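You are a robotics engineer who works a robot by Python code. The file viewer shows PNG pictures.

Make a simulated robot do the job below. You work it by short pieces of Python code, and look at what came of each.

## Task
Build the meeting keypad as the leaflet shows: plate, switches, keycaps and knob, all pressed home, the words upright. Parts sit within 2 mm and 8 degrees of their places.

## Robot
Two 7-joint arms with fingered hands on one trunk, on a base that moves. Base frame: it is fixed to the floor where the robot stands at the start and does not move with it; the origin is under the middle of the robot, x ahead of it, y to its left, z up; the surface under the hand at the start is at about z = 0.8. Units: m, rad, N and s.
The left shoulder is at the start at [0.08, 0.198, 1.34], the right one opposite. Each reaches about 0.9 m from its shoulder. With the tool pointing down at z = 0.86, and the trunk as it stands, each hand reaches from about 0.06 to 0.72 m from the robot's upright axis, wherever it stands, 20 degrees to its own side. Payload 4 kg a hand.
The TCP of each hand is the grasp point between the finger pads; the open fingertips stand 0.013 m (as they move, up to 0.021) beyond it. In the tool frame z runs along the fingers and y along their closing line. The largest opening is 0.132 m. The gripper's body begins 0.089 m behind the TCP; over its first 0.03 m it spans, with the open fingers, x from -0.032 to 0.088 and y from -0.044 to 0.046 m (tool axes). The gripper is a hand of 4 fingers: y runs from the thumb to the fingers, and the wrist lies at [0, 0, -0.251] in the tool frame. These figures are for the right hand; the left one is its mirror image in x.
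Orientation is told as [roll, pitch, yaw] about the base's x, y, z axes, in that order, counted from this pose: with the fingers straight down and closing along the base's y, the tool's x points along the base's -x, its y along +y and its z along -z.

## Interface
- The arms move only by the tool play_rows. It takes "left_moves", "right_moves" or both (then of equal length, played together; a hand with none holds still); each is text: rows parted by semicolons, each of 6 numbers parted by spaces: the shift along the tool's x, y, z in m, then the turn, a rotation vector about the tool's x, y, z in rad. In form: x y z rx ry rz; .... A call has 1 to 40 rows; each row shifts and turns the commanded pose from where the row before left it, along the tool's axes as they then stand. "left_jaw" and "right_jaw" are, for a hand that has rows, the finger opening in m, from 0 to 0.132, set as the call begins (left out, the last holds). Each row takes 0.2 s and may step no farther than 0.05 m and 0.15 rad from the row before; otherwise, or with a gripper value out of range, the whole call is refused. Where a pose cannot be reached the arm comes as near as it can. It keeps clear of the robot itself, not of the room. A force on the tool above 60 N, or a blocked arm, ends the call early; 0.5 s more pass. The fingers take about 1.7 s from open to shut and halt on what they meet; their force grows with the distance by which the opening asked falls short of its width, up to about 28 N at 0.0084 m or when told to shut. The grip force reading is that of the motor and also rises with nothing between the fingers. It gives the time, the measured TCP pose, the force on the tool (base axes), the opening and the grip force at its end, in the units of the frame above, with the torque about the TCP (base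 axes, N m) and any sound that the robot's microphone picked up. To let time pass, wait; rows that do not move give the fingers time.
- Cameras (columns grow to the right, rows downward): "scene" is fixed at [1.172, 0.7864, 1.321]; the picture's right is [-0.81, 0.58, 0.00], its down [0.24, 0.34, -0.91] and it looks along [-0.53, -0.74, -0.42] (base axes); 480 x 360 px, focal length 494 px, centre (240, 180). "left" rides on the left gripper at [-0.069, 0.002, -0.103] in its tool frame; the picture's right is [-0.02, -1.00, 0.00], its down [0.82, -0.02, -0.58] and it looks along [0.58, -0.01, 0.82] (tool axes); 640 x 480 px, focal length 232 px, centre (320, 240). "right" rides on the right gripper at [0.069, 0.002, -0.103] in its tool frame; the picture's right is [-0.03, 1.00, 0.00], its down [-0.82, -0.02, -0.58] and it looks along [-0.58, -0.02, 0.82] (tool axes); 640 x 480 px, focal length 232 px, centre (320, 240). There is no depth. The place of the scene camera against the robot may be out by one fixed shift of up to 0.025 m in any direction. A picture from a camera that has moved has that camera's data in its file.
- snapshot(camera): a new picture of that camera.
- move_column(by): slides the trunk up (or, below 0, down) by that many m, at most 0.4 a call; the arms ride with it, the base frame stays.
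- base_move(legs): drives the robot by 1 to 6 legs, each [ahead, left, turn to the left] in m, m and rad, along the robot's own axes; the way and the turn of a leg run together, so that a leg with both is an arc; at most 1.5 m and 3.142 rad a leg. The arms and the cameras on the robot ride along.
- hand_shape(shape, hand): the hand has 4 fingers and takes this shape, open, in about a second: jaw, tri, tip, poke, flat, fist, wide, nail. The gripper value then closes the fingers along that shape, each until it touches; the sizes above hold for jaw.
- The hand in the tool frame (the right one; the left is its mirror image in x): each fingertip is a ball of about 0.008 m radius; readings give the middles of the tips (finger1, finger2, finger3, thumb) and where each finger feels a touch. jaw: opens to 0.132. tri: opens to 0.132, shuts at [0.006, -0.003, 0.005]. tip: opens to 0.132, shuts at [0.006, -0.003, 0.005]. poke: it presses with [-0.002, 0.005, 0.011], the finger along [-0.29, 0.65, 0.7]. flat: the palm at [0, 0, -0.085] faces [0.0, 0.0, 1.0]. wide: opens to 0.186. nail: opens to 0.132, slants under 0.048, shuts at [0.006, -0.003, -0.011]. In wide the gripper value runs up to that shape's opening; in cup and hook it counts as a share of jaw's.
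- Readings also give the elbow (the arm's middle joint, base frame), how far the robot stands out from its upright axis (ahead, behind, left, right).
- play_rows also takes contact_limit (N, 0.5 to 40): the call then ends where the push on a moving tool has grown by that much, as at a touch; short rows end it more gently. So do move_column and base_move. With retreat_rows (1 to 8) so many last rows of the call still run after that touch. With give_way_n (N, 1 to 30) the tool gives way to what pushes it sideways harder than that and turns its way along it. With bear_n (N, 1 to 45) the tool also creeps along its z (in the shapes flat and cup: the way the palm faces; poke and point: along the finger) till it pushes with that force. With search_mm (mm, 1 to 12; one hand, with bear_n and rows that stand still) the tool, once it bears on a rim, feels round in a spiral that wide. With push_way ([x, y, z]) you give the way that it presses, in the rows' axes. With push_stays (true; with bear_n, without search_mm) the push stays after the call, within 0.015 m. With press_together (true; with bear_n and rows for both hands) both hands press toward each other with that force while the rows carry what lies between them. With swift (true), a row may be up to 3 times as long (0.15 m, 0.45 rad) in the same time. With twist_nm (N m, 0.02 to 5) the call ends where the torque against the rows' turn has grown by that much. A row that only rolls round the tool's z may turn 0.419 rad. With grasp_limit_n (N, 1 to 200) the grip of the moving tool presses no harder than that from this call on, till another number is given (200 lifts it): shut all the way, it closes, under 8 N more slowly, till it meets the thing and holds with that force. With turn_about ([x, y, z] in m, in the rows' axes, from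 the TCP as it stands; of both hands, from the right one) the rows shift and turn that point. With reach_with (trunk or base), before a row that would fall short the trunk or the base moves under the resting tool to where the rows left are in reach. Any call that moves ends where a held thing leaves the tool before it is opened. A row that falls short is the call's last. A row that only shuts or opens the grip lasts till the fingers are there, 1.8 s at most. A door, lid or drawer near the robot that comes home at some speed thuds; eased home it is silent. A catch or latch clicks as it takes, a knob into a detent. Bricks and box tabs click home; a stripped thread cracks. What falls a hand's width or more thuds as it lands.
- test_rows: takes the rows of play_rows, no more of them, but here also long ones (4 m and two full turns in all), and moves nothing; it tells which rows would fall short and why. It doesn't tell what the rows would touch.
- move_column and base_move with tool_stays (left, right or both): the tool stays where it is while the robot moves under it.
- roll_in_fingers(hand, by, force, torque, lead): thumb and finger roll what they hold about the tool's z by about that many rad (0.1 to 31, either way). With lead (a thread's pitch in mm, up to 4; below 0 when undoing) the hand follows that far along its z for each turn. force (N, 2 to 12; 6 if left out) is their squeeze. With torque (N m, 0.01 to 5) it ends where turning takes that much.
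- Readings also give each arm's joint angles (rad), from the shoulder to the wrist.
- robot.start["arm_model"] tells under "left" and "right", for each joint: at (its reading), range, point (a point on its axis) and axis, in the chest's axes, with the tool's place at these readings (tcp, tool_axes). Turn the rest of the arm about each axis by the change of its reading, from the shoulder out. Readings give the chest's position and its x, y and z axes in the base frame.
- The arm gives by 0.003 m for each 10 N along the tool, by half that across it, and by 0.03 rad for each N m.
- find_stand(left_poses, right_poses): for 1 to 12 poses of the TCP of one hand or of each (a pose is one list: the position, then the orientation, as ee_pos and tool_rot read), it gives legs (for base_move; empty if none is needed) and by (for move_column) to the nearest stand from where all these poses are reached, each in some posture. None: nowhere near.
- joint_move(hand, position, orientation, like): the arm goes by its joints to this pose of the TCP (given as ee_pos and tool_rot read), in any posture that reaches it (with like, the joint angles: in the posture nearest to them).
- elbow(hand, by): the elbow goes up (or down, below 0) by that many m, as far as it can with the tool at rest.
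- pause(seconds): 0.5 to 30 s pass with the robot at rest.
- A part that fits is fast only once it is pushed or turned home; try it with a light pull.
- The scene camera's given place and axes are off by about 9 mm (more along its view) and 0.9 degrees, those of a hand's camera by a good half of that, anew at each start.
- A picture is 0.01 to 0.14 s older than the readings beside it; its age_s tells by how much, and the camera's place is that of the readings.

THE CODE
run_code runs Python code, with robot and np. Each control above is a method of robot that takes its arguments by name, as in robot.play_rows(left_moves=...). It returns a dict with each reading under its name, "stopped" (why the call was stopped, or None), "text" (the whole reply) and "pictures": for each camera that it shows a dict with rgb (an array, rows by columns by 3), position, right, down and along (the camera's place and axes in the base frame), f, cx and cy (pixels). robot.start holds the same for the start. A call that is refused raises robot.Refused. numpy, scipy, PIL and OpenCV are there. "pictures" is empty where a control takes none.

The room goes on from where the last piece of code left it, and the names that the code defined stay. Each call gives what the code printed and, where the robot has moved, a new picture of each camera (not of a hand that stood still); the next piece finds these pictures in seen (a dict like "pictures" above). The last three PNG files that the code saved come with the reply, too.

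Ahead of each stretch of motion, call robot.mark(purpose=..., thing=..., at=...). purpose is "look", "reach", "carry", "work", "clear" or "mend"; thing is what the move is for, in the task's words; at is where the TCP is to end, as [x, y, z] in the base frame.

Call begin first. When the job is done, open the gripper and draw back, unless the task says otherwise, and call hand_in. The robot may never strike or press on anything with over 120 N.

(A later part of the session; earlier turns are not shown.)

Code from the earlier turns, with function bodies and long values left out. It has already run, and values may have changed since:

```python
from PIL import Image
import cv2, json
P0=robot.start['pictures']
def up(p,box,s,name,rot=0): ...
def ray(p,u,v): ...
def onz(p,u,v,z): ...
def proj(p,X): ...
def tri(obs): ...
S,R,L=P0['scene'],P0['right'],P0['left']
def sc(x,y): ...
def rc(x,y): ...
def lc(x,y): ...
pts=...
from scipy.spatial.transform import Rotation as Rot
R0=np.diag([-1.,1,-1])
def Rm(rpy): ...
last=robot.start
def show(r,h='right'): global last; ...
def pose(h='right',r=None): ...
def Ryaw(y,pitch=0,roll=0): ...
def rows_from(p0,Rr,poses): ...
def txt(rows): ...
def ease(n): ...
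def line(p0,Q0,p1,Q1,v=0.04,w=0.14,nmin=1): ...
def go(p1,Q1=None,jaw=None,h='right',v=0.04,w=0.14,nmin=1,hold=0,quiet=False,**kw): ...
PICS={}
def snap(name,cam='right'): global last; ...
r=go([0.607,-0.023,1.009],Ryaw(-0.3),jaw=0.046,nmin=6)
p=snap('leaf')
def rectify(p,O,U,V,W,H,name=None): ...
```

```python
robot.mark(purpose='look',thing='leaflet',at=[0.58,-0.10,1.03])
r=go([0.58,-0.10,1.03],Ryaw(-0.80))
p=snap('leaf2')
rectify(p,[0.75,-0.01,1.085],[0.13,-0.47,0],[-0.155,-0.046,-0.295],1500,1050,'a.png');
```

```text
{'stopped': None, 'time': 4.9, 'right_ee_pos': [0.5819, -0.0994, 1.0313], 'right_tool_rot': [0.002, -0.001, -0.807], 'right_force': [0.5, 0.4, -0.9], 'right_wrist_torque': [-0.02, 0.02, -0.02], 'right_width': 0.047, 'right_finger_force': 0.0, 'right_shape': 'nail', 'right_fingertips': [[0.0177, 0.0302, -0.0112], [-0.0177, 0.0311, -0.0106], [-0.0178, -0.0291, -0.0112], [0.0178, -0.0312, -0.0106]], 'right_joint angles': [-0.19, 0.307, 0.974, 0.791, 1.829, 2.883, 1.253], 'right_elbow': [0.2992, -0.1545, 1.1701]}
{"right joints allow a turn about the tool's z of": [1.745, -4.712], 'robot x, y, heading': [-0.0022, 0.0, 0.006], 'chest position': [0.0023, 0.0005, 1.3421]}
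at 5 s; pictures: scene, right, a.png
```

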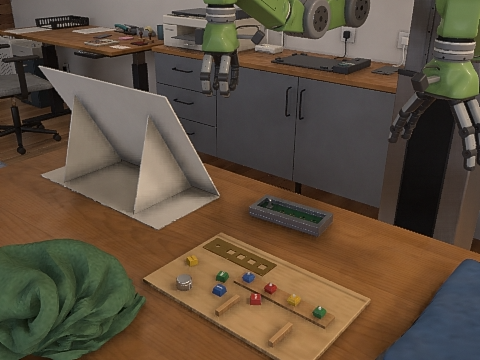

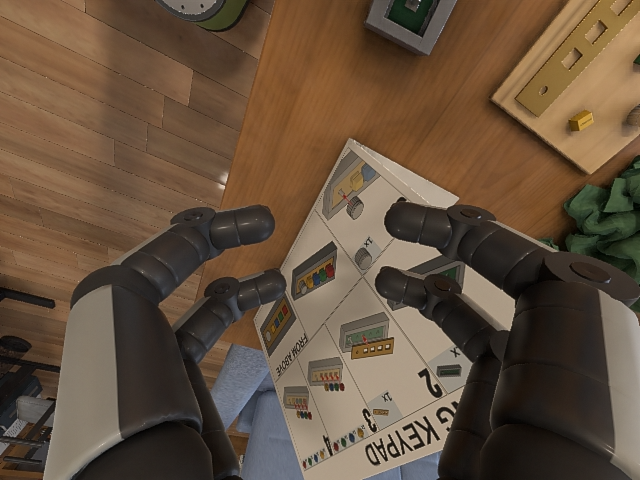

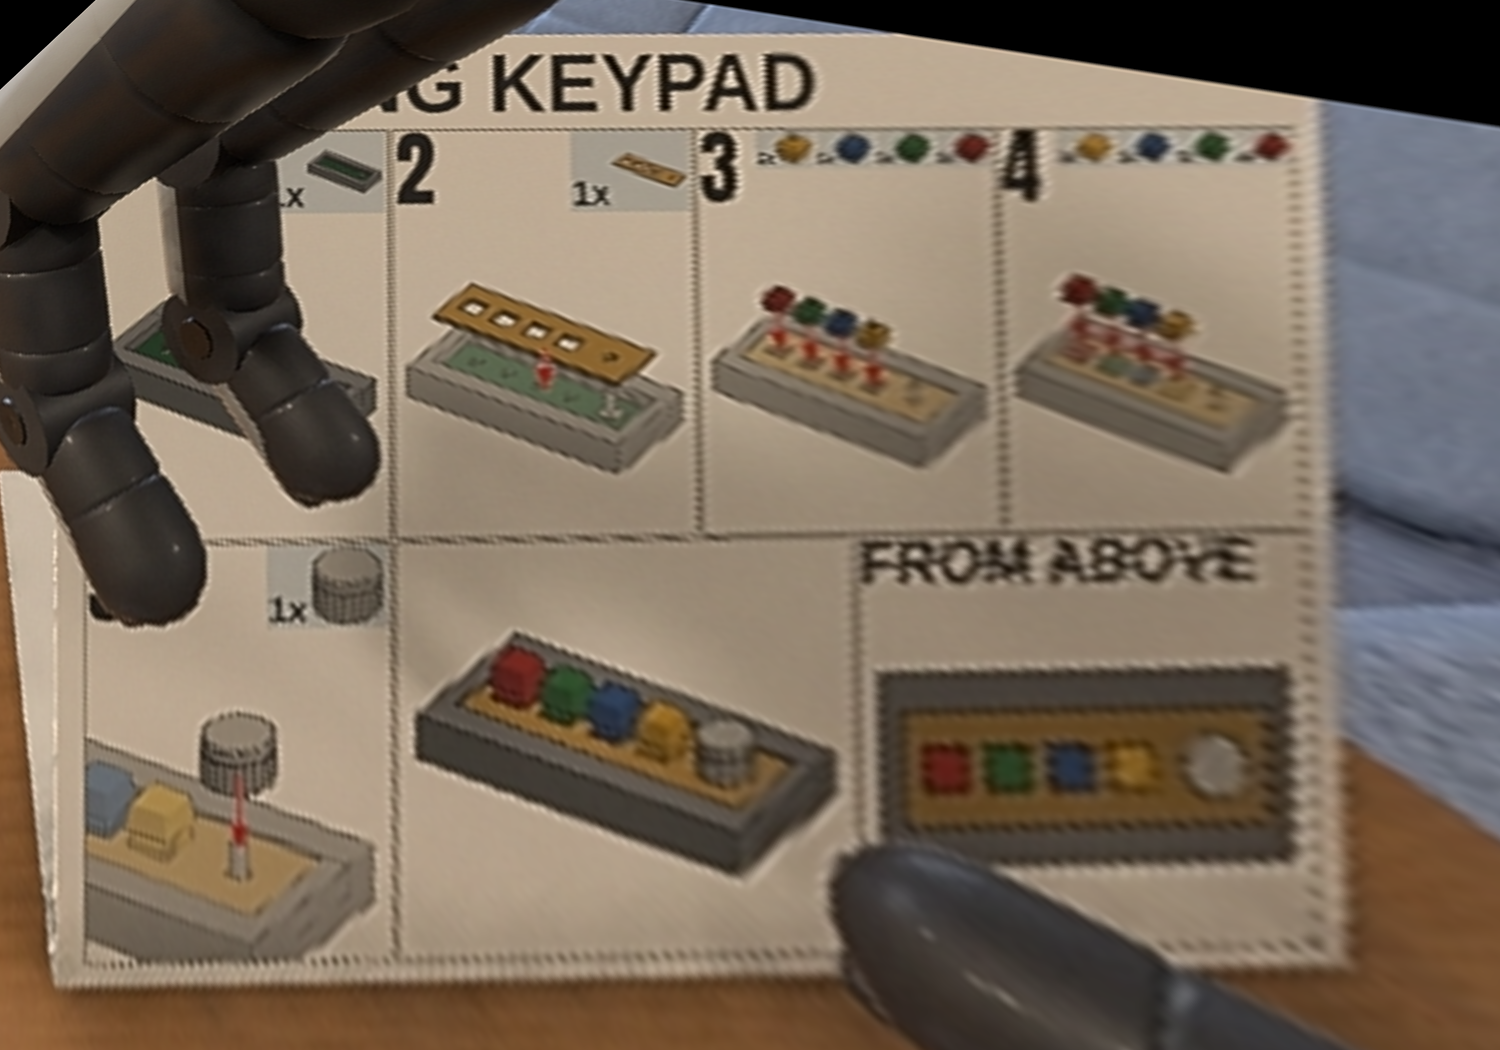

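```python
from scipy.optimize import least_squares
AM=robot.start['arm_model']
def fk(q,h='right'):
    m=AM[h];Q=np.eye(3);t=np.zeros(3);pts=[]
    for i in range(7):
        a=np.array(m['axis'][i]);a/=np.linalg.norm(a);c=np.array(m['point'][i])
        pts.append(Q@c+t)
        Ri=Rot.from_rotvec(a*(q[i]-m['at'][i])).as_matrix()
        t=t+Q@(c-Ri@c);Q=Q@Ri
    return Q@np.array(m['tcp'])+t,Q@np.array(m['tool_axes']).T,pts
def ik(p,Q,base,q0,h='right',zc=1.34):
    Rb=Rot.from_euler('z',base[2]).as_matrix()
    pc=Rb.T@(np.array(p)-[base[0],base[1],zc]);Qc=Rb.T@Q
    rg=np.array(AM[h]['range'])
    def f(q):
        a,b,_=fk(q,h)
        return np.r_[(a-pc)*10,Rot.from_matrix(Qc.T@b).as_rotvec(),0.003*(q-q0)]
    s=least_squares(f,np.clip(q0,rg[:,0]+.031,rg[:,1]-.031),bounds=(rg[:,0]+.03,rg[:,1]-.03))
    return s.x,np.linalg.norm(s.fun[:6])
q0=np.array(last['right_joint angles'])
print(fk(q0)[0]+last['chest position'])
T={'case_r':[0.565,0.05,0.83],'case_l':[0.52,0.15,0.83],'case_hi':[0.54,0.1,0.92],'plate':[0.72,0.16,0.80],'gsw':[0.72,0.37,0.82],'knob':[0.85,0.19,0.81],'knobhi':[0.85,0.19,0.89],'rcap':[0.80,0.29,0.81]}
for base in [(0.19,0.25,0.28),(0.22,0.2,0.28),(0.22,0.25,0.15),(0.2,0.15,0.28)]:
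  for zc in [1.34,1.26]:
    print(base,zc)
    for k,p in T.items():
        q,e=ik(p,Ryaw(-1.25),base,q0,zc=zc); print('  ',k,np.round(q,2),round(e,4))
```

```text
[ 0.5789 -0.1009  1.0337]
(0.19, 0.25, 0.28) 1.34
   case_r [ 0.4  -0.59  0.61  1.83  2.27  2.34  1.83] 0.0
   case_l [-0.05 -0.66  0.52  1.97  2.29  2.32  2.3 ] 0.0
   case_hi [ 0.19 -0.81  0.93  1.93  1.87  2.83  1.64] 0.0
   plate [ 0.08 -0.06  0.56  1.22  2.41  2.13  2.28] 0.0
   gsw [-0.34  0.29  0.43  0.94  2.45  2.05  2.76] 0.0
   knob [0.08 0.56 0.28 0.67 2.56 1.83 2.45] 0.0
   knobhi [0.08 0.49 0.43 0.83 2.37 2.19 2.25] 0.0
   rcap [-0.13  0.46  0.34  0.76  2.53  1.9   2.62] 0.0
(0.19, 0.25, 0.28) 1.26
   case_r [ 0.4  -0.68  0.87  1.86  1.87  2.83  1.43] 0.0
   case_l [-0.05 -0.76  0.79  2.02  1.87  2.83  1.88] 0.0
   case_hi [ 0.19 -1.12  1.38  1.88  1.87  2.83  1.64] 0.0926
   plate [ 0.08 -0.06  0.64  1.37  2.12  2.54  2.  ] 0.0
   gsw [-0.34  0.29  0.51  1.09  2.21  2.43  2.51] 0.0
   knob [0.08 0.49 0.43 0.83 2.37 2.19 2.25] 0.0
   knobhi [0.08 0.51 0.53 0.91 2.11 2.55 2.  ] 0.0
   rcap [-0.13  0.41  0.47  0.92  2.33  2.26  2.42] 0.0
(0.22, 0.2, 0.28) 1.34
   case_r [ 0.19 -0.67  0.55  1.94  2.29  2.32  2.06] 0.0
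   case_l [-0.33 -0.66  0.49  2.    2.28  2.33  2.57] 0.0001
   case_hi [-0.07 -0.84  0.88  2.02  1.87  2.83  1.9 ] 0.0
   plate [-0.06 -0.12  0.56  1.28  2.39  2.15  2.41] 0.0
   gsw [-0.46  0.34  0.41  0.9   2.47  2.03  2.89] 0.0
   knob [-0.03  0.46  0.34  0.75  2.53  1.9   2.52] 0.0
   knobhi [-0.03  0.41  0.47  0.91  2.33  2.25  2.32] 0.0
   rcap [-0.24  0.43  0.35  0.79  2.52  1.92  2.72] 0.0
(0.22, 0.2, 0.28) 1.26
   case_r [ 0.19 -0.75  0.8   2.    1.87  2.83  1.64] 0.0
   case_l [-0.33 -0.77  0.78  2.04  1.87  2.83  2.16] 0.0
   case_hi [-0.07 -1.12  1.24  2.05  1.87  2.83  1.9 ] 0.1212
   plate [-0.06 -0.1   0.62  1.45  2.08  2.59  2.1 ] 0.0
   gsw [-0.46  0.33  0.49  1.06  2.23  2.4   2.65] 0.0
   knob [-0.03  0.41  0.47  0.91  2.33  2.25  2.32] 0.0
   knobhi [-0.03  0.44  0.55  1.    2.03  2.66  2.02] 0.0
   rcap [-0.24  0.39  0.47  0.95  2.31  2.28  2.51] 0.0
(0.22, 0.25, 0.15) 1.34
   case_r [ 0.21 -0.61  0.59  1.86  2.28  2.33  1.89] 0.0
   case_l [-0.26 -0.66  0.51  1.98  2.28  2.32  2.38] 0.0
   case_hi [-0.01 -0.82  0.92  1.95  1.87  2.83  1.71] 0.0
   plate [-0.09 -0.07  0.56  1.23  2.4   2.13  2.32] 0.0
   gsw [-0.51  0.31  0.42  0.92  2.46  2.04  2.8 ] 0.0
   knob [-0.08  0.54  0.29  0.69  2.56  1.85  2.47] 0.0
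   knobhi [-0.08  0.48  0.44  0.84  2.36  2.2   2.28] 0.0
   rcap [-0.29  0.46  0.34  0.77  2.53  1.91  2.65] 0.0
(0.22, 0.25, 0.15) 1.26
   case_r [ 0.21 -0.7   0.86  1.9   1.87  2.83  1.49] 0.0
   case_l [-0.26 -0.76  0.79  2.02  1.87  2.83  1.96] 0.0
   case_hi [-0.01 -1.12  1.34  1.93  1.87  2.83  1.71] 0.1017
   plate [-0.09 -0.07  0.64  1.39  2.11  2.56  2.03] 0.0
   gsw [-0.51  0.31  0.5   1.08  2.22  2.42  2.56] 0.0
   knob [-0.08  0.48  0.44  0.84  2.36  2.2   2.28] 0.0
   knobhi [-0.08  0.5   0.53  0.93  2.1   2.58  2.01] 0.0
   rcap [-0.29  0.41  0.46  0.92  2.33  2.26  2.45] 0.0
(0.2, 0.15, 0.28) 1.34
   case_r [-0.01 -0.57  0.56  1.87  2.26  2.36  2.23] 0.0
   case_l [-0.45 -0.51  0.51  1.87  2.24  2.38  2.65] 0.0
   case_hi [-0.23 -0.76  0.97  1.84  1.87  2.83  2.07] 0.0
   plate [-0.15  0.03  0.52  1.15  2.42  2.1   2.53] 0.0
   gsw [-0.5   0.81 -0.21  0.97  2.53  1.92  2.97] 0.0131
   knob [-0.1   0.72  0.16  0.56  2.61  1.74  2.67] 0.0
   knobhi [-0.1   0.61  0.35  0.74  2.42  2.11  2.48] 0.0
   rcap [-0.3   0.74  0.14  0.55  2.61  1.73  2.87] 0.0
(0.2, 0.15, 0.28) 1.26
   case_r [-0.01 -0.69  0.87  1.87  1.87  2.83  1.84] 0.0
   case_l [-0.45 -0.66  0.88  1.83  1.87  2.83  2.28] 0.0
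   case_hi [-0.23 -1.12  1.56  1.65  1.87  2.83  2.07] 0.0407
   plate [-0.15  0.03  0.59  1.31  2.15  2.51  2.26] 0.0
   gsw [-0.5   0.56  0.37  0.83  2.36  2.21  2.82] 0.0
   knob [-0.1   0.61  0.35  0.74  2.42  2.11  2.48] 0.0
   knobhi [-0.1   0.62  0.44  0.84  2.19  2.46  2.25] 0.0
   rcap [-0.3   0.62  0.33  0.74  2.42  2.1   2.68] 0.0
at 5 s; pictures: none, as the robot has not moved
```

```python
up(PICS['leaf2'],(190,180,470,330),5,'a.png')
up(PICS['leaf'],(400,100,640,280),6,'b.png',180)
up(seen['scene'],(185,0,265,110),10,'c.png')
```

```text
at 5 s; pictures: a.png, b.png, c.png
```

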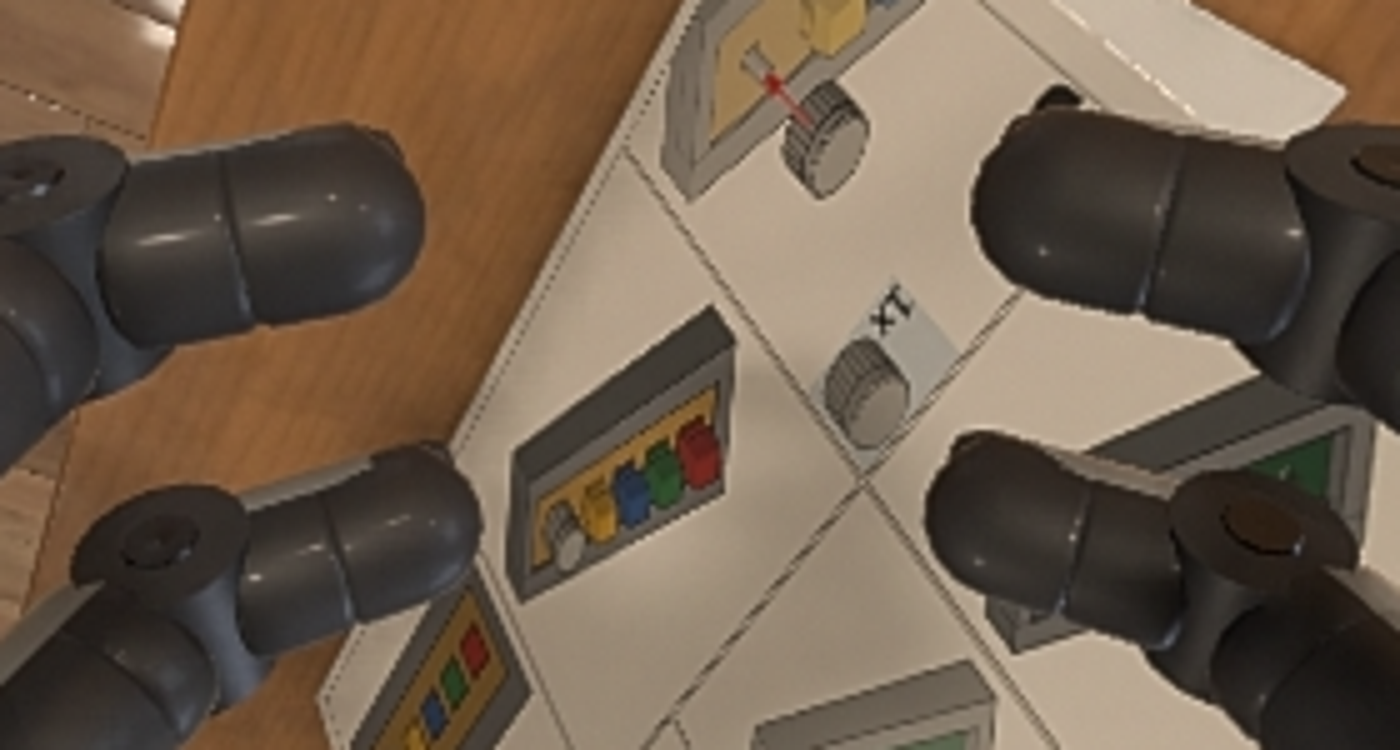

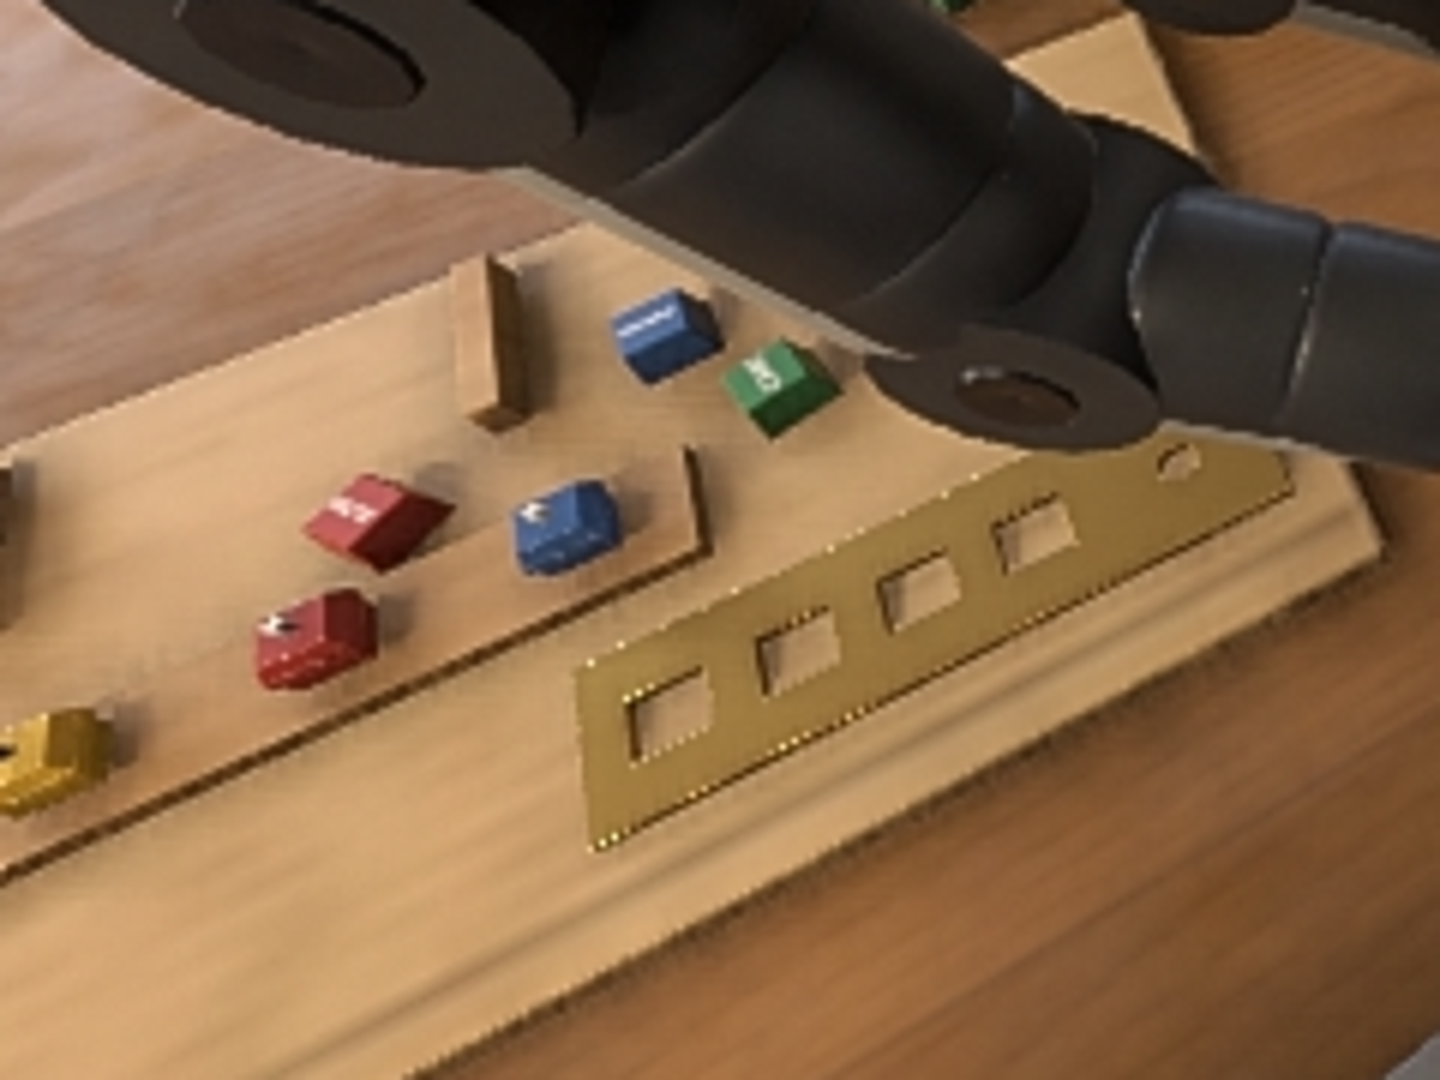

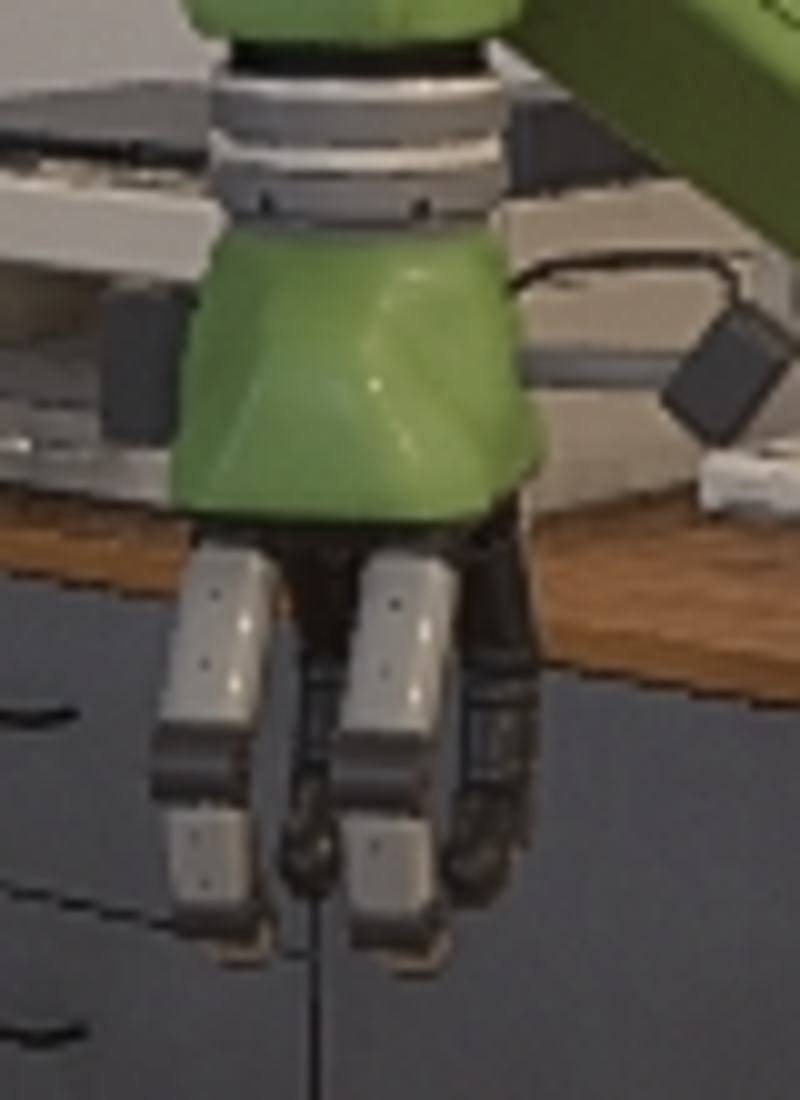

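```python
print('floor things',onz(L,10,207,0.03),onz(PICS['leaf2'],50,302,0.03))
robot.mark(purpose='reach',thing='plate',at=[0.777,0.316,1.031])
r=robot.base_move(legs=[[0.222,0.222,0.275]])
show(r); print(r['left_ee_pos'])
p=snap('tray1')
def top(p,c,size,z,name=None,res=0.0003,ang=0.0):
    # top view: picture up = direction ang (from base x), picture right = 90 deg clockwise of it
    f=np.array([np.cos(ang),np.sin(ang),0]);rt=np.array([np.sin(ang),-np.cos(ang),0])
    W,H=size
    O=np.array([c[0],c[1],z])-rt*W/2+f*H/2
    return rectify(p,O,rt*W,-f*H,int(round(W/res))+1,int(round(H/res))+1,name)
top(p,(0.76,0.26),(0.40,0.28),0.815,'a.png',0.0003,0.28);
```

```text
floor things [-0.1042  1.9208  0.03  ] [ 0.0003 -2.3187  0.03  ]
{'stopped': None, 'time': 7.6, 'right_ee_pos': [0.7766, 0.3039, 1.0308], 'right_tool_rot': [0.003, 0.002, -0.538], 'right_force': [-0.7, -0.3, 0.2], 'right_wrist_torque': [-0.03, -0.03, 0.02], 'right_width': 0.047, 'right_finger_force': 0.1, 'right_shape': 'nail', 'right_fingertips': [[0.0177, 0.0302, -0.0112], [-0.0177, 0.0311, -0.0106], [-0.0178, -0.0291, -0.0112], [0.0178, -0.0312, -0.0106]], 'right_joint angles': [-0.192, 0.305, 0.974, 0.791, 1.827, 2.883, 1.251], 'right_elbow': [0.515, 0.1763, 1.1701]}
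{'robot x, y, heading': [0.1873, 0.2449, 0.267], 'chest position': [0.1916, 0.2495, 1.3416]}
[0.5117, 0.6688, 1.0074]
at 8 s; pictures: scene, right, left, a.png
```

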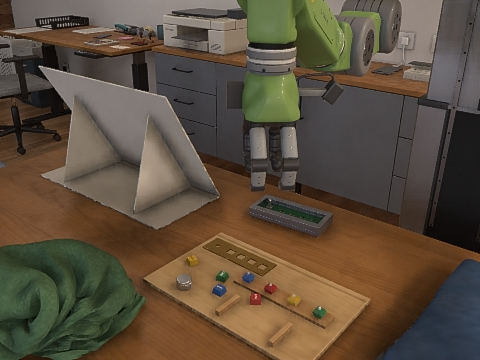

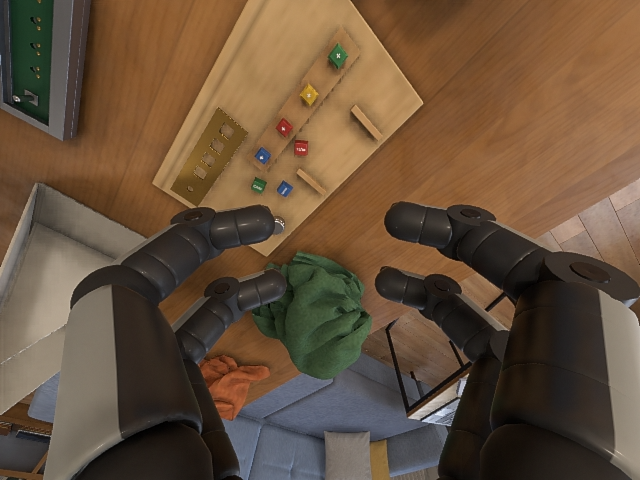

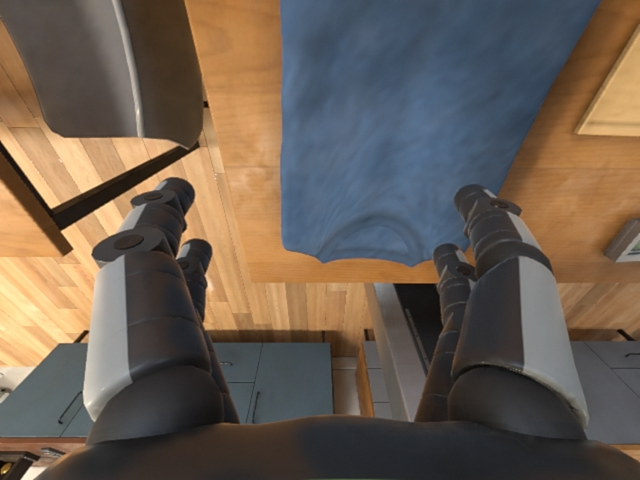

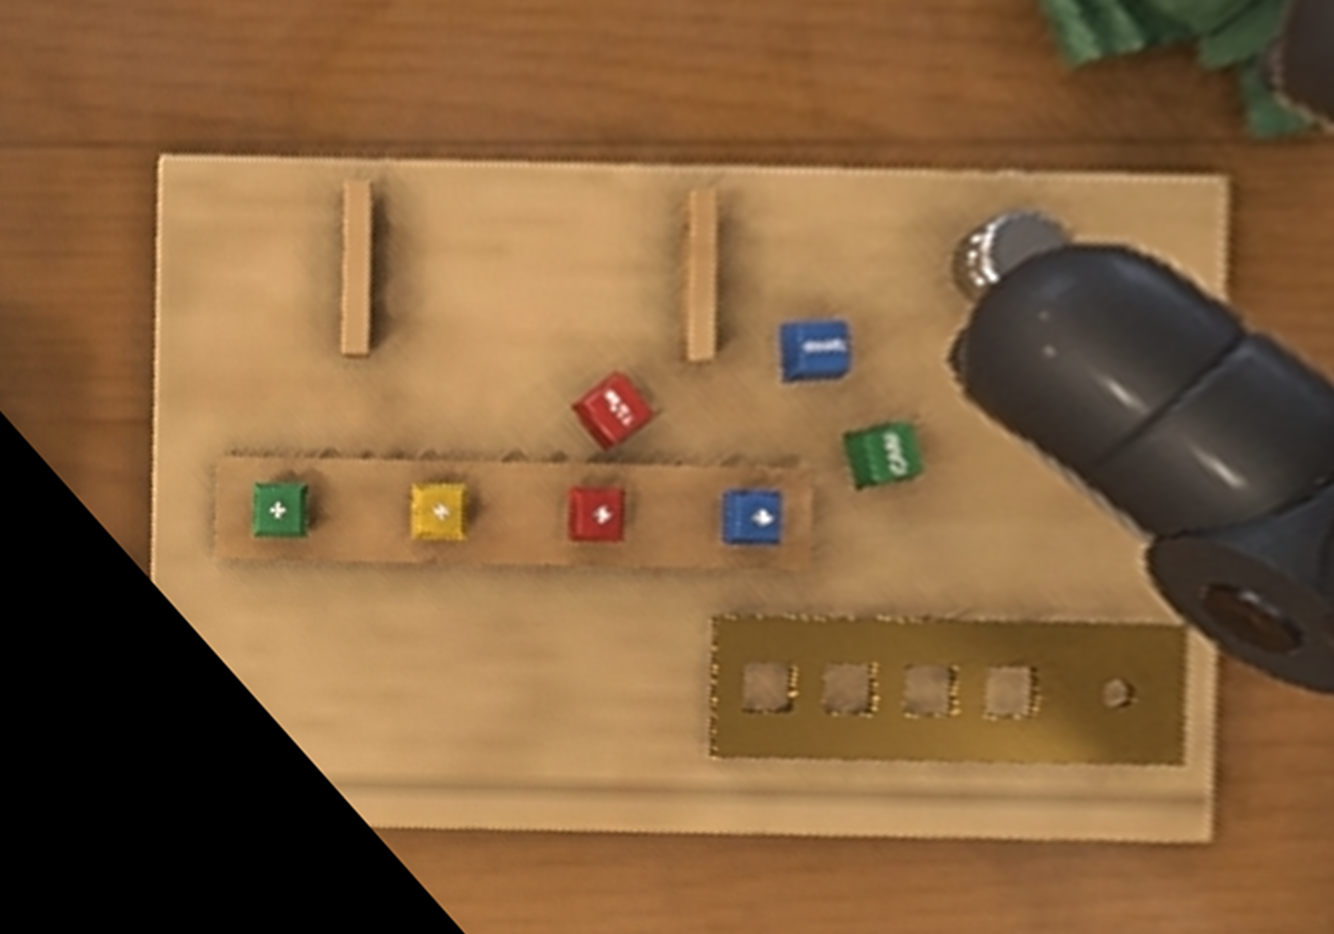

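```python
robot.mark(purpose='reach',thing='plate',at=[0.719,0.16,0.87])
r=go([0.745,0.225,0.945],Ryaw(0.75),jaw=0.048)
snap('tray2')
r=go([0.719,0.160,0.875],Ryaw(1.836))
p=snap('tray3')
top(PICS['tray2'],(0.76,0.26),(0.40,0.28),0.815,'a.png',0.0003,0.28);
top(p,(0.76,0.20),(0.28,0.24),0.815,'b.png',0.0002,0.28);
Image.fromarray(PICS['tray2']['rgb']).save('c.png')
```

```text
{'stopped': None, 'time': 11.0, 'right_ee_pos': [0.7436, 0.2238, 0.9435], 'right_tool_rot': [0.002, -0.003, 0.745], 'right_force': [-0.1, 0.2, -0.4], 'right_wrist_torque': [0.02, 0.0, 0.0], 'right_width': 0.0481, 'right_finger_force': 0.0, 'right_shape': 'nail', 'right_fingertips': [[0.0179, 0.0318, -0.0106], [-0.0182, 0.0325, -0.0108], [-0.0176, -0.0326, -0.0108], [0.0182, -0.0322, -0.0104]], 'right_joint angles': [-0.066, -0.084, 1.134, 0.873, 2.175, 2.48, 0.187], 'right_elbow': [0.4577, 0.1242, 1.1249]}
{"right joints allow a turn about the tool's z of": [3.142, -3.316], 'robot x, y, heading': [0.1872, 0.2447, 0.267], 'chest position': [0.1915, 0.2483, 1.3455]}
{'stopped': None, 'time': 13.5, 'right_ee_pos': [0.7201, 0.1605, 0.8764], 'right_tool_rot': [0.002, 0.002, 1.839], 'right_force': [0.6, 0.2, 0.7], 'right_wrist_torque': [0.0, -0.01, 0.01], 'right_width': 0.0481, 'right_finger_force': 0.1, 'right_shape': 'nail', 'right_fingertips': [[0.0179, 0.0318, -0.0106], [-0.0182, 0.0325, -0.0108], [-0.0176, -0.0326, -0.0108], [0.0182, -0.0322, -0.0104]], 'right_joint angles': [0.061, -0.304, 1.192, 0.869, 2.368, 2.192, -0.836], 'right_elbow': [0.4168, 0.1017, 1.1084]}
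{"right joints allow a turn about the tool's z of": [4.189, -2.269], 'robot x, y, heading': [0.1872, 0.2447, 0.267], 'chest position': [0.1913, 0.248, 1.3455]}
at 14 s; pictures: scene, right, a.png, b.png, c.png
```

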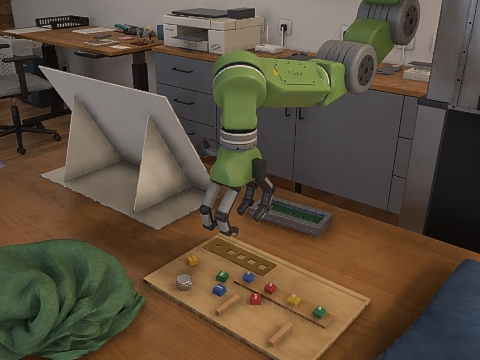

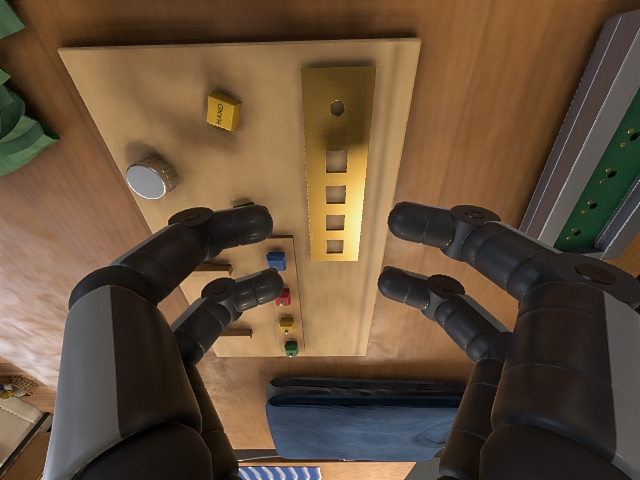

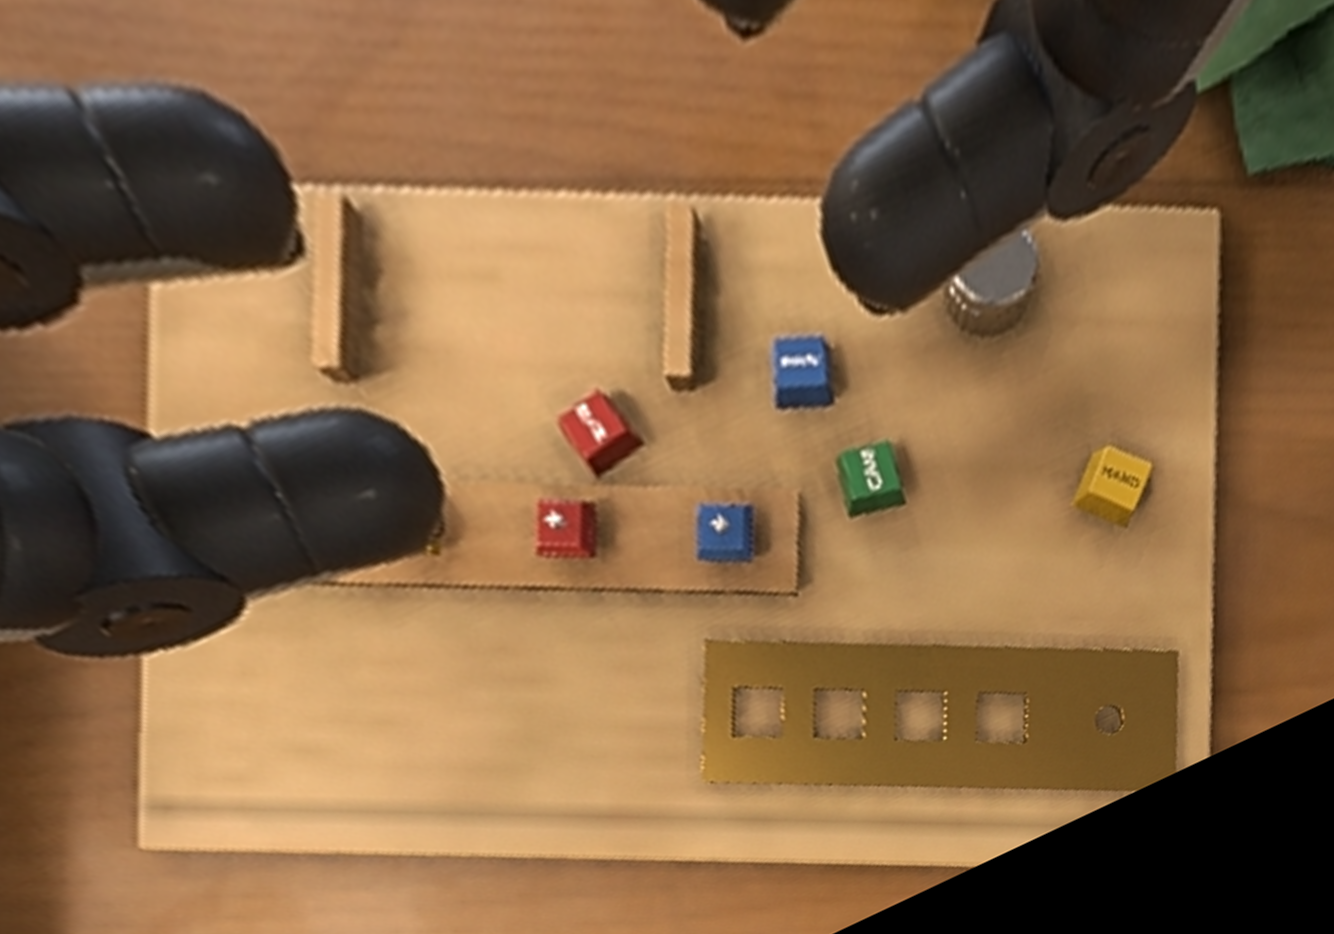

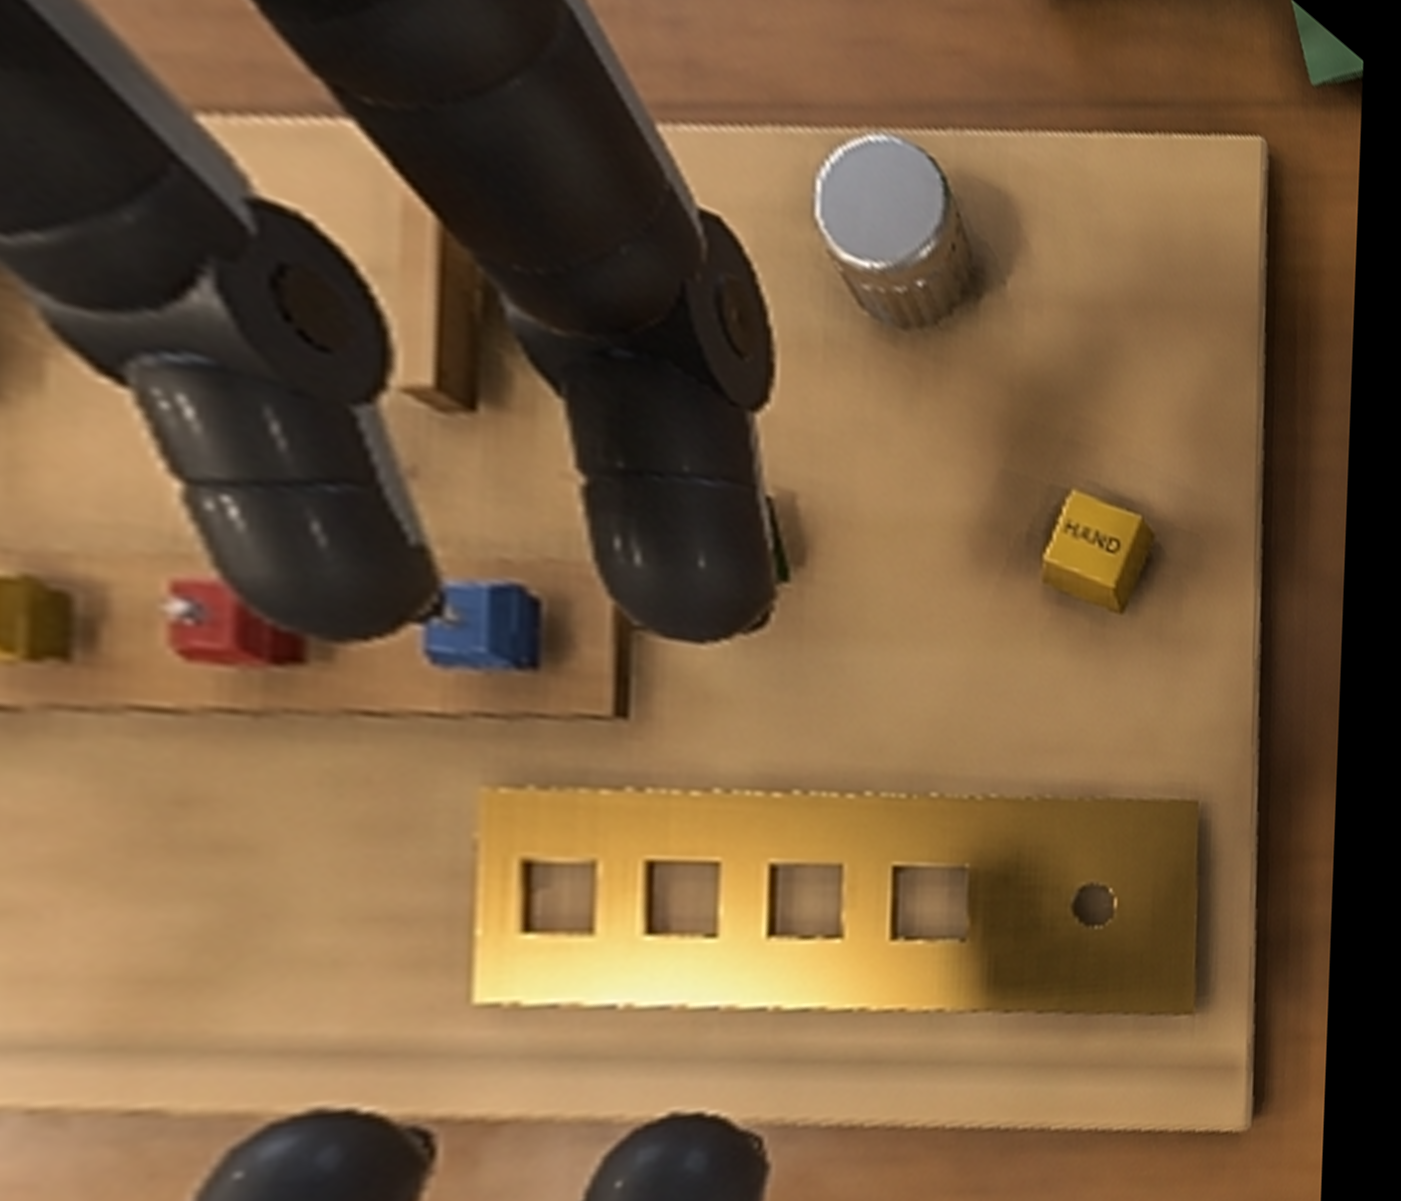

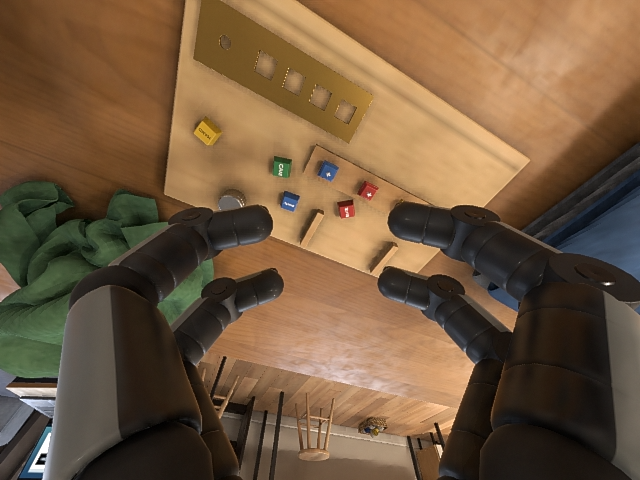

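```python
def unt(name,c,size,z,res,ang,x,y):
    f=np.array([np.cos(ang),np.sin(ang),0]);rt=np.array([np.sin(ang),-np.cos(ang),0])
    W,H=size
    X=np.array([c[0],c[1],z])-rt*W/2+f*H/2+rt*x*res-f*y*res
    return proj(PICS[name],X)
OBS=[]
def add(name,view,d):
    for k,(x,y) in d.items(): OBS.append((name,k,unt(name,*view,x,y)))
v1=((0.76,0.26),(0.40,0.28),0.815,0.0003,0.28);v3=((0.76,0.20),(0.28,0.24),0.815,0.0002,0.28)
add('tray1',v1,dict(tFL=(161,155),tFR=(1228,176),tNR=(1212,841),pFL=(712,616),pNL=(710,757),pNR=(1185,766),pH=(1117,692),s1=(769,687),s2=(849,689),s3=(929,690),s4=(1010,692)))
add('tray2',v1,dict(tFR=(1220,209),tNL=(139,848),pFL=(706,640),pNL=(703,781),pFR=(1178,651),pH=(1109,719),s1=(758,712),s2=(839,714),s3=(921,716),s4=(1002,717)))
add('tray3',v3,dict(tFR=(1267,138),tNR=(1250,1131),pFL=(481,787),pNL=(473,1002),pFR=(1198,800),pNR=(1194,1014),pH=(1095,905),s1=(559,897),s2=(682,899),s3=(806,901),s4=(930,903)))
for k,(x,y) in dict(tNR=(1001,450),tFR=(952,86),pNR=(959,399),pFR=(950,308),pH=(899,361),s4=(810,383),s3=(740,398)).items(): OBS.append(('right0',k,np.array([640-x/4,320-y/4])))
for k,(x,y) in dict(tNR=(1383,548),pNR=(1293,490),pNL=(590,851),pFL=(574,662),pH=(1179,461),s1=(669,716),s2=(798,651),s3=(919,591),s4=(1035,533)).items(): OBS.append(('leaf',k,np.array([640-x/6,280-y/6])))
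def cam(name,x=None):
    x=CAL if x is None else x
    p=PICS[name]; M=np.array([p['right'],p['down'],p['along']]).T
    U_,_,V_=np.linalg.svd(M);M=U_@V_
    M2=M@Rot.from_rotvec(x[3:6]).as_matrix()
    q=dict(p);q['position']=np.array(p['position'])+M@x[:3]
    q['right'],q['down'],q['along']=M2.T;q['f']=p['f']*(1+x[6])
    return q
def bundle(sig=0.5):
    keys=sorted({k for _,k,_ in OBS if sum(k==j for _,j,_ in OBS)>1})
    ob=[o for o in OBS if o[1] in keys]; names=sorted({o[0] for o in ob})
    X0=np.array([tri([(PICS[n],*uv) for n,j,uv in ob if j==k])[0] for k in keys])
    def f(x):
        C={n:cam(n,x[:7]) for n in names};X=x[7:].reshape(-1,3)
        r=[(proj(C[n],X[keys.index(k)])-uv)/sig for n,k,uv in ob]
        return np.r_[np.concatenate(r),x[:3]/0.004,x[3:6]/0.008,x[6]/0.005]
    s=least_squares(f,np.r_[np.zeros(7),X0.ravel()],loss='soft_l1',x_scale=0.001)
    cov=np.linalg.inv(s.jac.T@s.jac)
    print('cal',s.x[:7],'sd',np.sqrt(np.diag(cov))[:7]);print('rms px',np.sqrt(np.mean(s.fun[:-7]**2))*sig)
    for n in names: print(n,np.round(np.mean([s.fun[2*i:2*i+2]*sig for i,o in enumerate(ob) if o[0]==n],0),2),end='; ')
    return s.x[:7],dict(zip(keys,s.x[7:].reshape(-1,3)))
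CAL,PT=bundle()
print()
for k,v in PT.items(): print(k,v)
p=cam('tray3')
for t in p['tips']:
    X=p['tcp']+Rm(p['rot'])@t; print(proj(PICS['tray3'],X),proj(p,X),0.008*232/((X-p['position'])@p['along']))
up(p,(220,180,440,320),6,'a.png')
```

```text
cal [-0.0017  0.0022  0.0022  0.0091 -0.0119 -0.005  -0.0075] sd [0.0007 0.0029 0.004  0.0028 0.0021 0.0012 0.0033]
rms px 0.3948089976424384
leaf [ 0.14 -0.4 ]; right0 [-0.25  0.63]; tray1 [-0.07 -0.26]; tray2 [-0.14  0.32]; tray3 [ 0.12 -0.06]; 
pFL [0.7164 0.2302 0.8181]
pFR [0.7518 0.0949 0.8195]
pH [0.7269 0.1088 0.8193]
pNL [0.6759 0.2195 0.8188]
pNR [0.7118 0.0844 0.8197]
s1 [0.7001 0.2092 0.819 ]
s2 [0.7062 0.186  0.8192]
s3 [0.7123 0.1628 0.8193]
s4 [0.7185 0.1396 0.8193]
tFR [0.8843 0.118  0.8163]
tNR [0.6922 0.0673 0.8169]
[392.2741 212.2863] [400.1706 209.4373] 18.22495742723056
[383.332  271.7884] [390.0371 270.6278] 15.181015294721846
[262.6085 273.2068] [267.8562 271.2811] 15.006207304539387
[250.3332 214.6683] [256.3585 211.4042] 17.92058211120983
at 14 s; pictures: a.png
```

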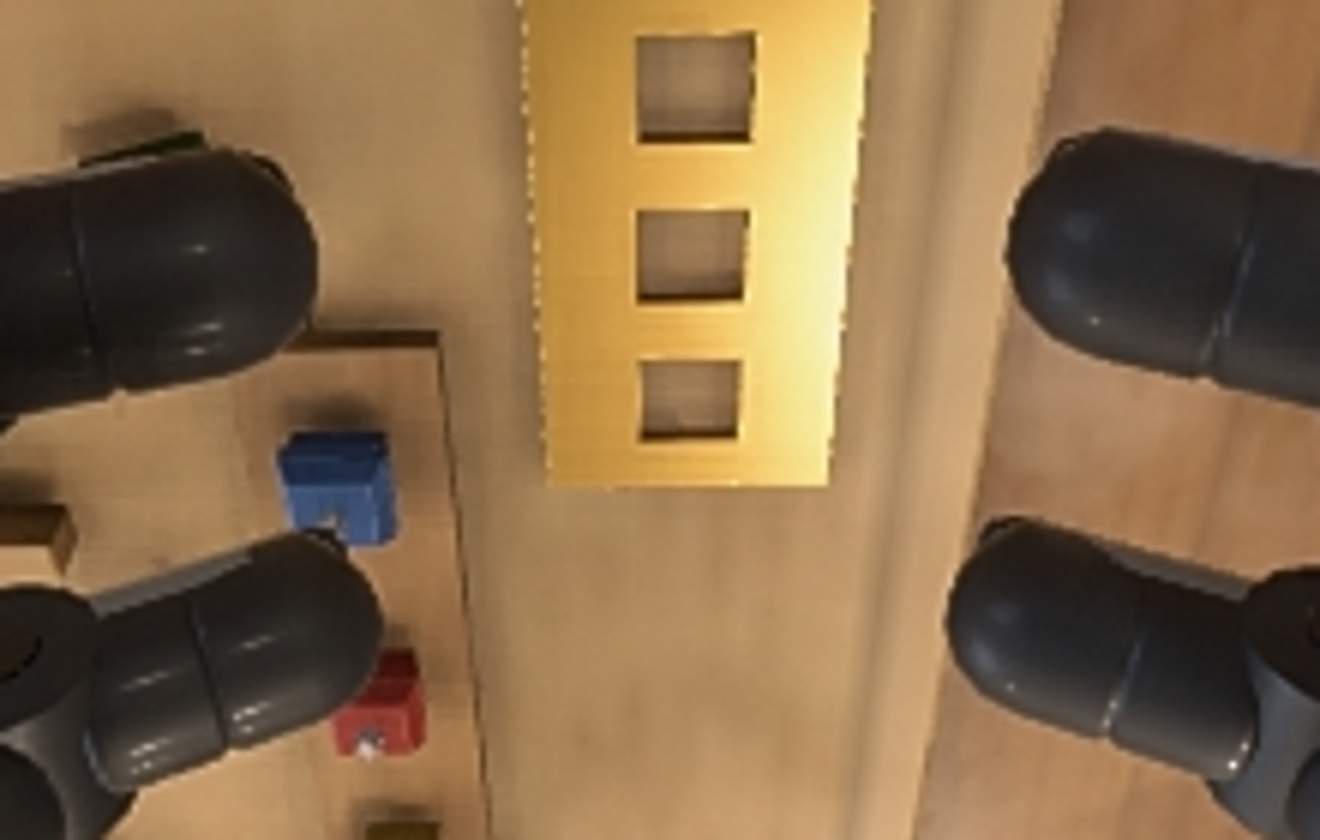

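```python
TIPOBS=[('tray3',np.array([0.018,0.0321,-0.0107]),(407.8,220.7)),('tray3',np.array([-0.018,0.0321,-0.0107]),(394.7,282.8)),('tray3',np.array([-0.018,-0.0321,-0.0107]),(267.5,284.6)),('tray3',np.array([0.018,-0.0321,-0.0107]),(253.2,223.6))]
def bundle(sig=0.5,verbose=True):
    keys=sorted({k for _,k,_ in OBS if sum(k==j for _,j,_ in OBS)>1})
    ob=[o for o in OBS if o[1] in keys]; names=sorted({o[0] for o in ob}|{t[0] for t in TIPOBS})
    X0=np.array([tri([(PICS[n],*uv) for n,j,uv in ob if j==k])[0] for k in keys])
    nn=len(names)
    def f(x):
        C={n:cam(n,x[:7]) for n in names};X=x[7:].reshape(-1,3)
        r=[(proj(C[n],X[keys.index(k)])-uv)/sig for n,k,uv in ob]
        t=[(proj(C[n],C[n]['tcp']+Rm(C[n]['rot'])@tp)-uv)/1.0 for n,tp,uv in TIPOBS]
        return np.r_[np.concatenate(r),np.concatenate(t),x[:3]/0.006,x[3:6]/0.009,x[6]/0.005]
    s=least_squares(f,np.r_[np.zeros(7),X0.ravel()],loss='soft_l1',x_scale=0.001)
    cov=np.linalg.inv(s.jac.T@s.jac)
    print('cal',s.x[:7],'sd',np.sqrt(np.diag(cov))[:7]);print('rms px',np.sqrt(np.mean(s.fun[:2*len(ob)]**2))*sig,'tips',s.fun[2*len(ob):-7])
    for n in names: print(n,np.round(np.mean([s.fun[2*i:2*i+2]*sig for i,o in enumerate(ob) if o[0]==n]or[[0,0]],0),2),end='; ')
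    print()
    return s.x[:7],dict(zip(keys,s.x[7:].reshape(-1,3)))
CAL,PT=bundle()
for k,v in PT.items(): print(k,v)
p=cam('tray3')
print('cam in tool',Rm(p['rot']).T@(p['position']-p['tcp']))
up(PICS['right0'],(130,170,250,310),7,'a.png');up(PICS['right0'],(420,170,540,310),7,'b.png')
for t in PICS['right0']['tips']:
    p=cam('right0');X=p['tcp']+Rm(p['rot'])@t; print(proj(p,X))
```

```text
cal [-0.0024 -0.0037  0.009   0.0064 -0.0101 -0.0044 -0.0053] sd [0.0003 0.0003 0.0007 0.002  0.0011 0.0009 0.0029]
rms px 0.399275764042293 tips [ 0.3828 -0.3012 -0.2555  0.1645 -0.8356 -0.1506 -0.369  -0.3383]
leaf [ 0.18 -0.37]; right0 [-0.28  0.5 ]; tray1 [-0.08 -0.31]; tray2 [-0.19  0.46]; tray3 [ 0.19 -0.08]; 
pFL [0.7167 0.2301 0.8093]
pFR [0.7522 0.0948 0.8101]
pH [0.7273 0.1087 0.8101]
pNL [0.6762 0.2194 0.8098]
pNR [0.7123 0.0843 0.8104]
s1 [0.7004 0.2091 0.81  ]
s2 [0.7066 0.1859 0.8102]
s3 [0.7127 0.1627 0.8103]
s4 [0.7189 0.1395 0.8102]
tFR [0.8845 0.118  0.8071]
tNR [0.6927 0.0671 0.8076]
cam in tool [ 0.0667 -0.0018 -0.0934]
[484.6975 204.7708]
[462.7712 261.7716]
[197.4887 266.1498]
[171.1789 209.3809]
at 14 s; pictures: a.png, b.png
```

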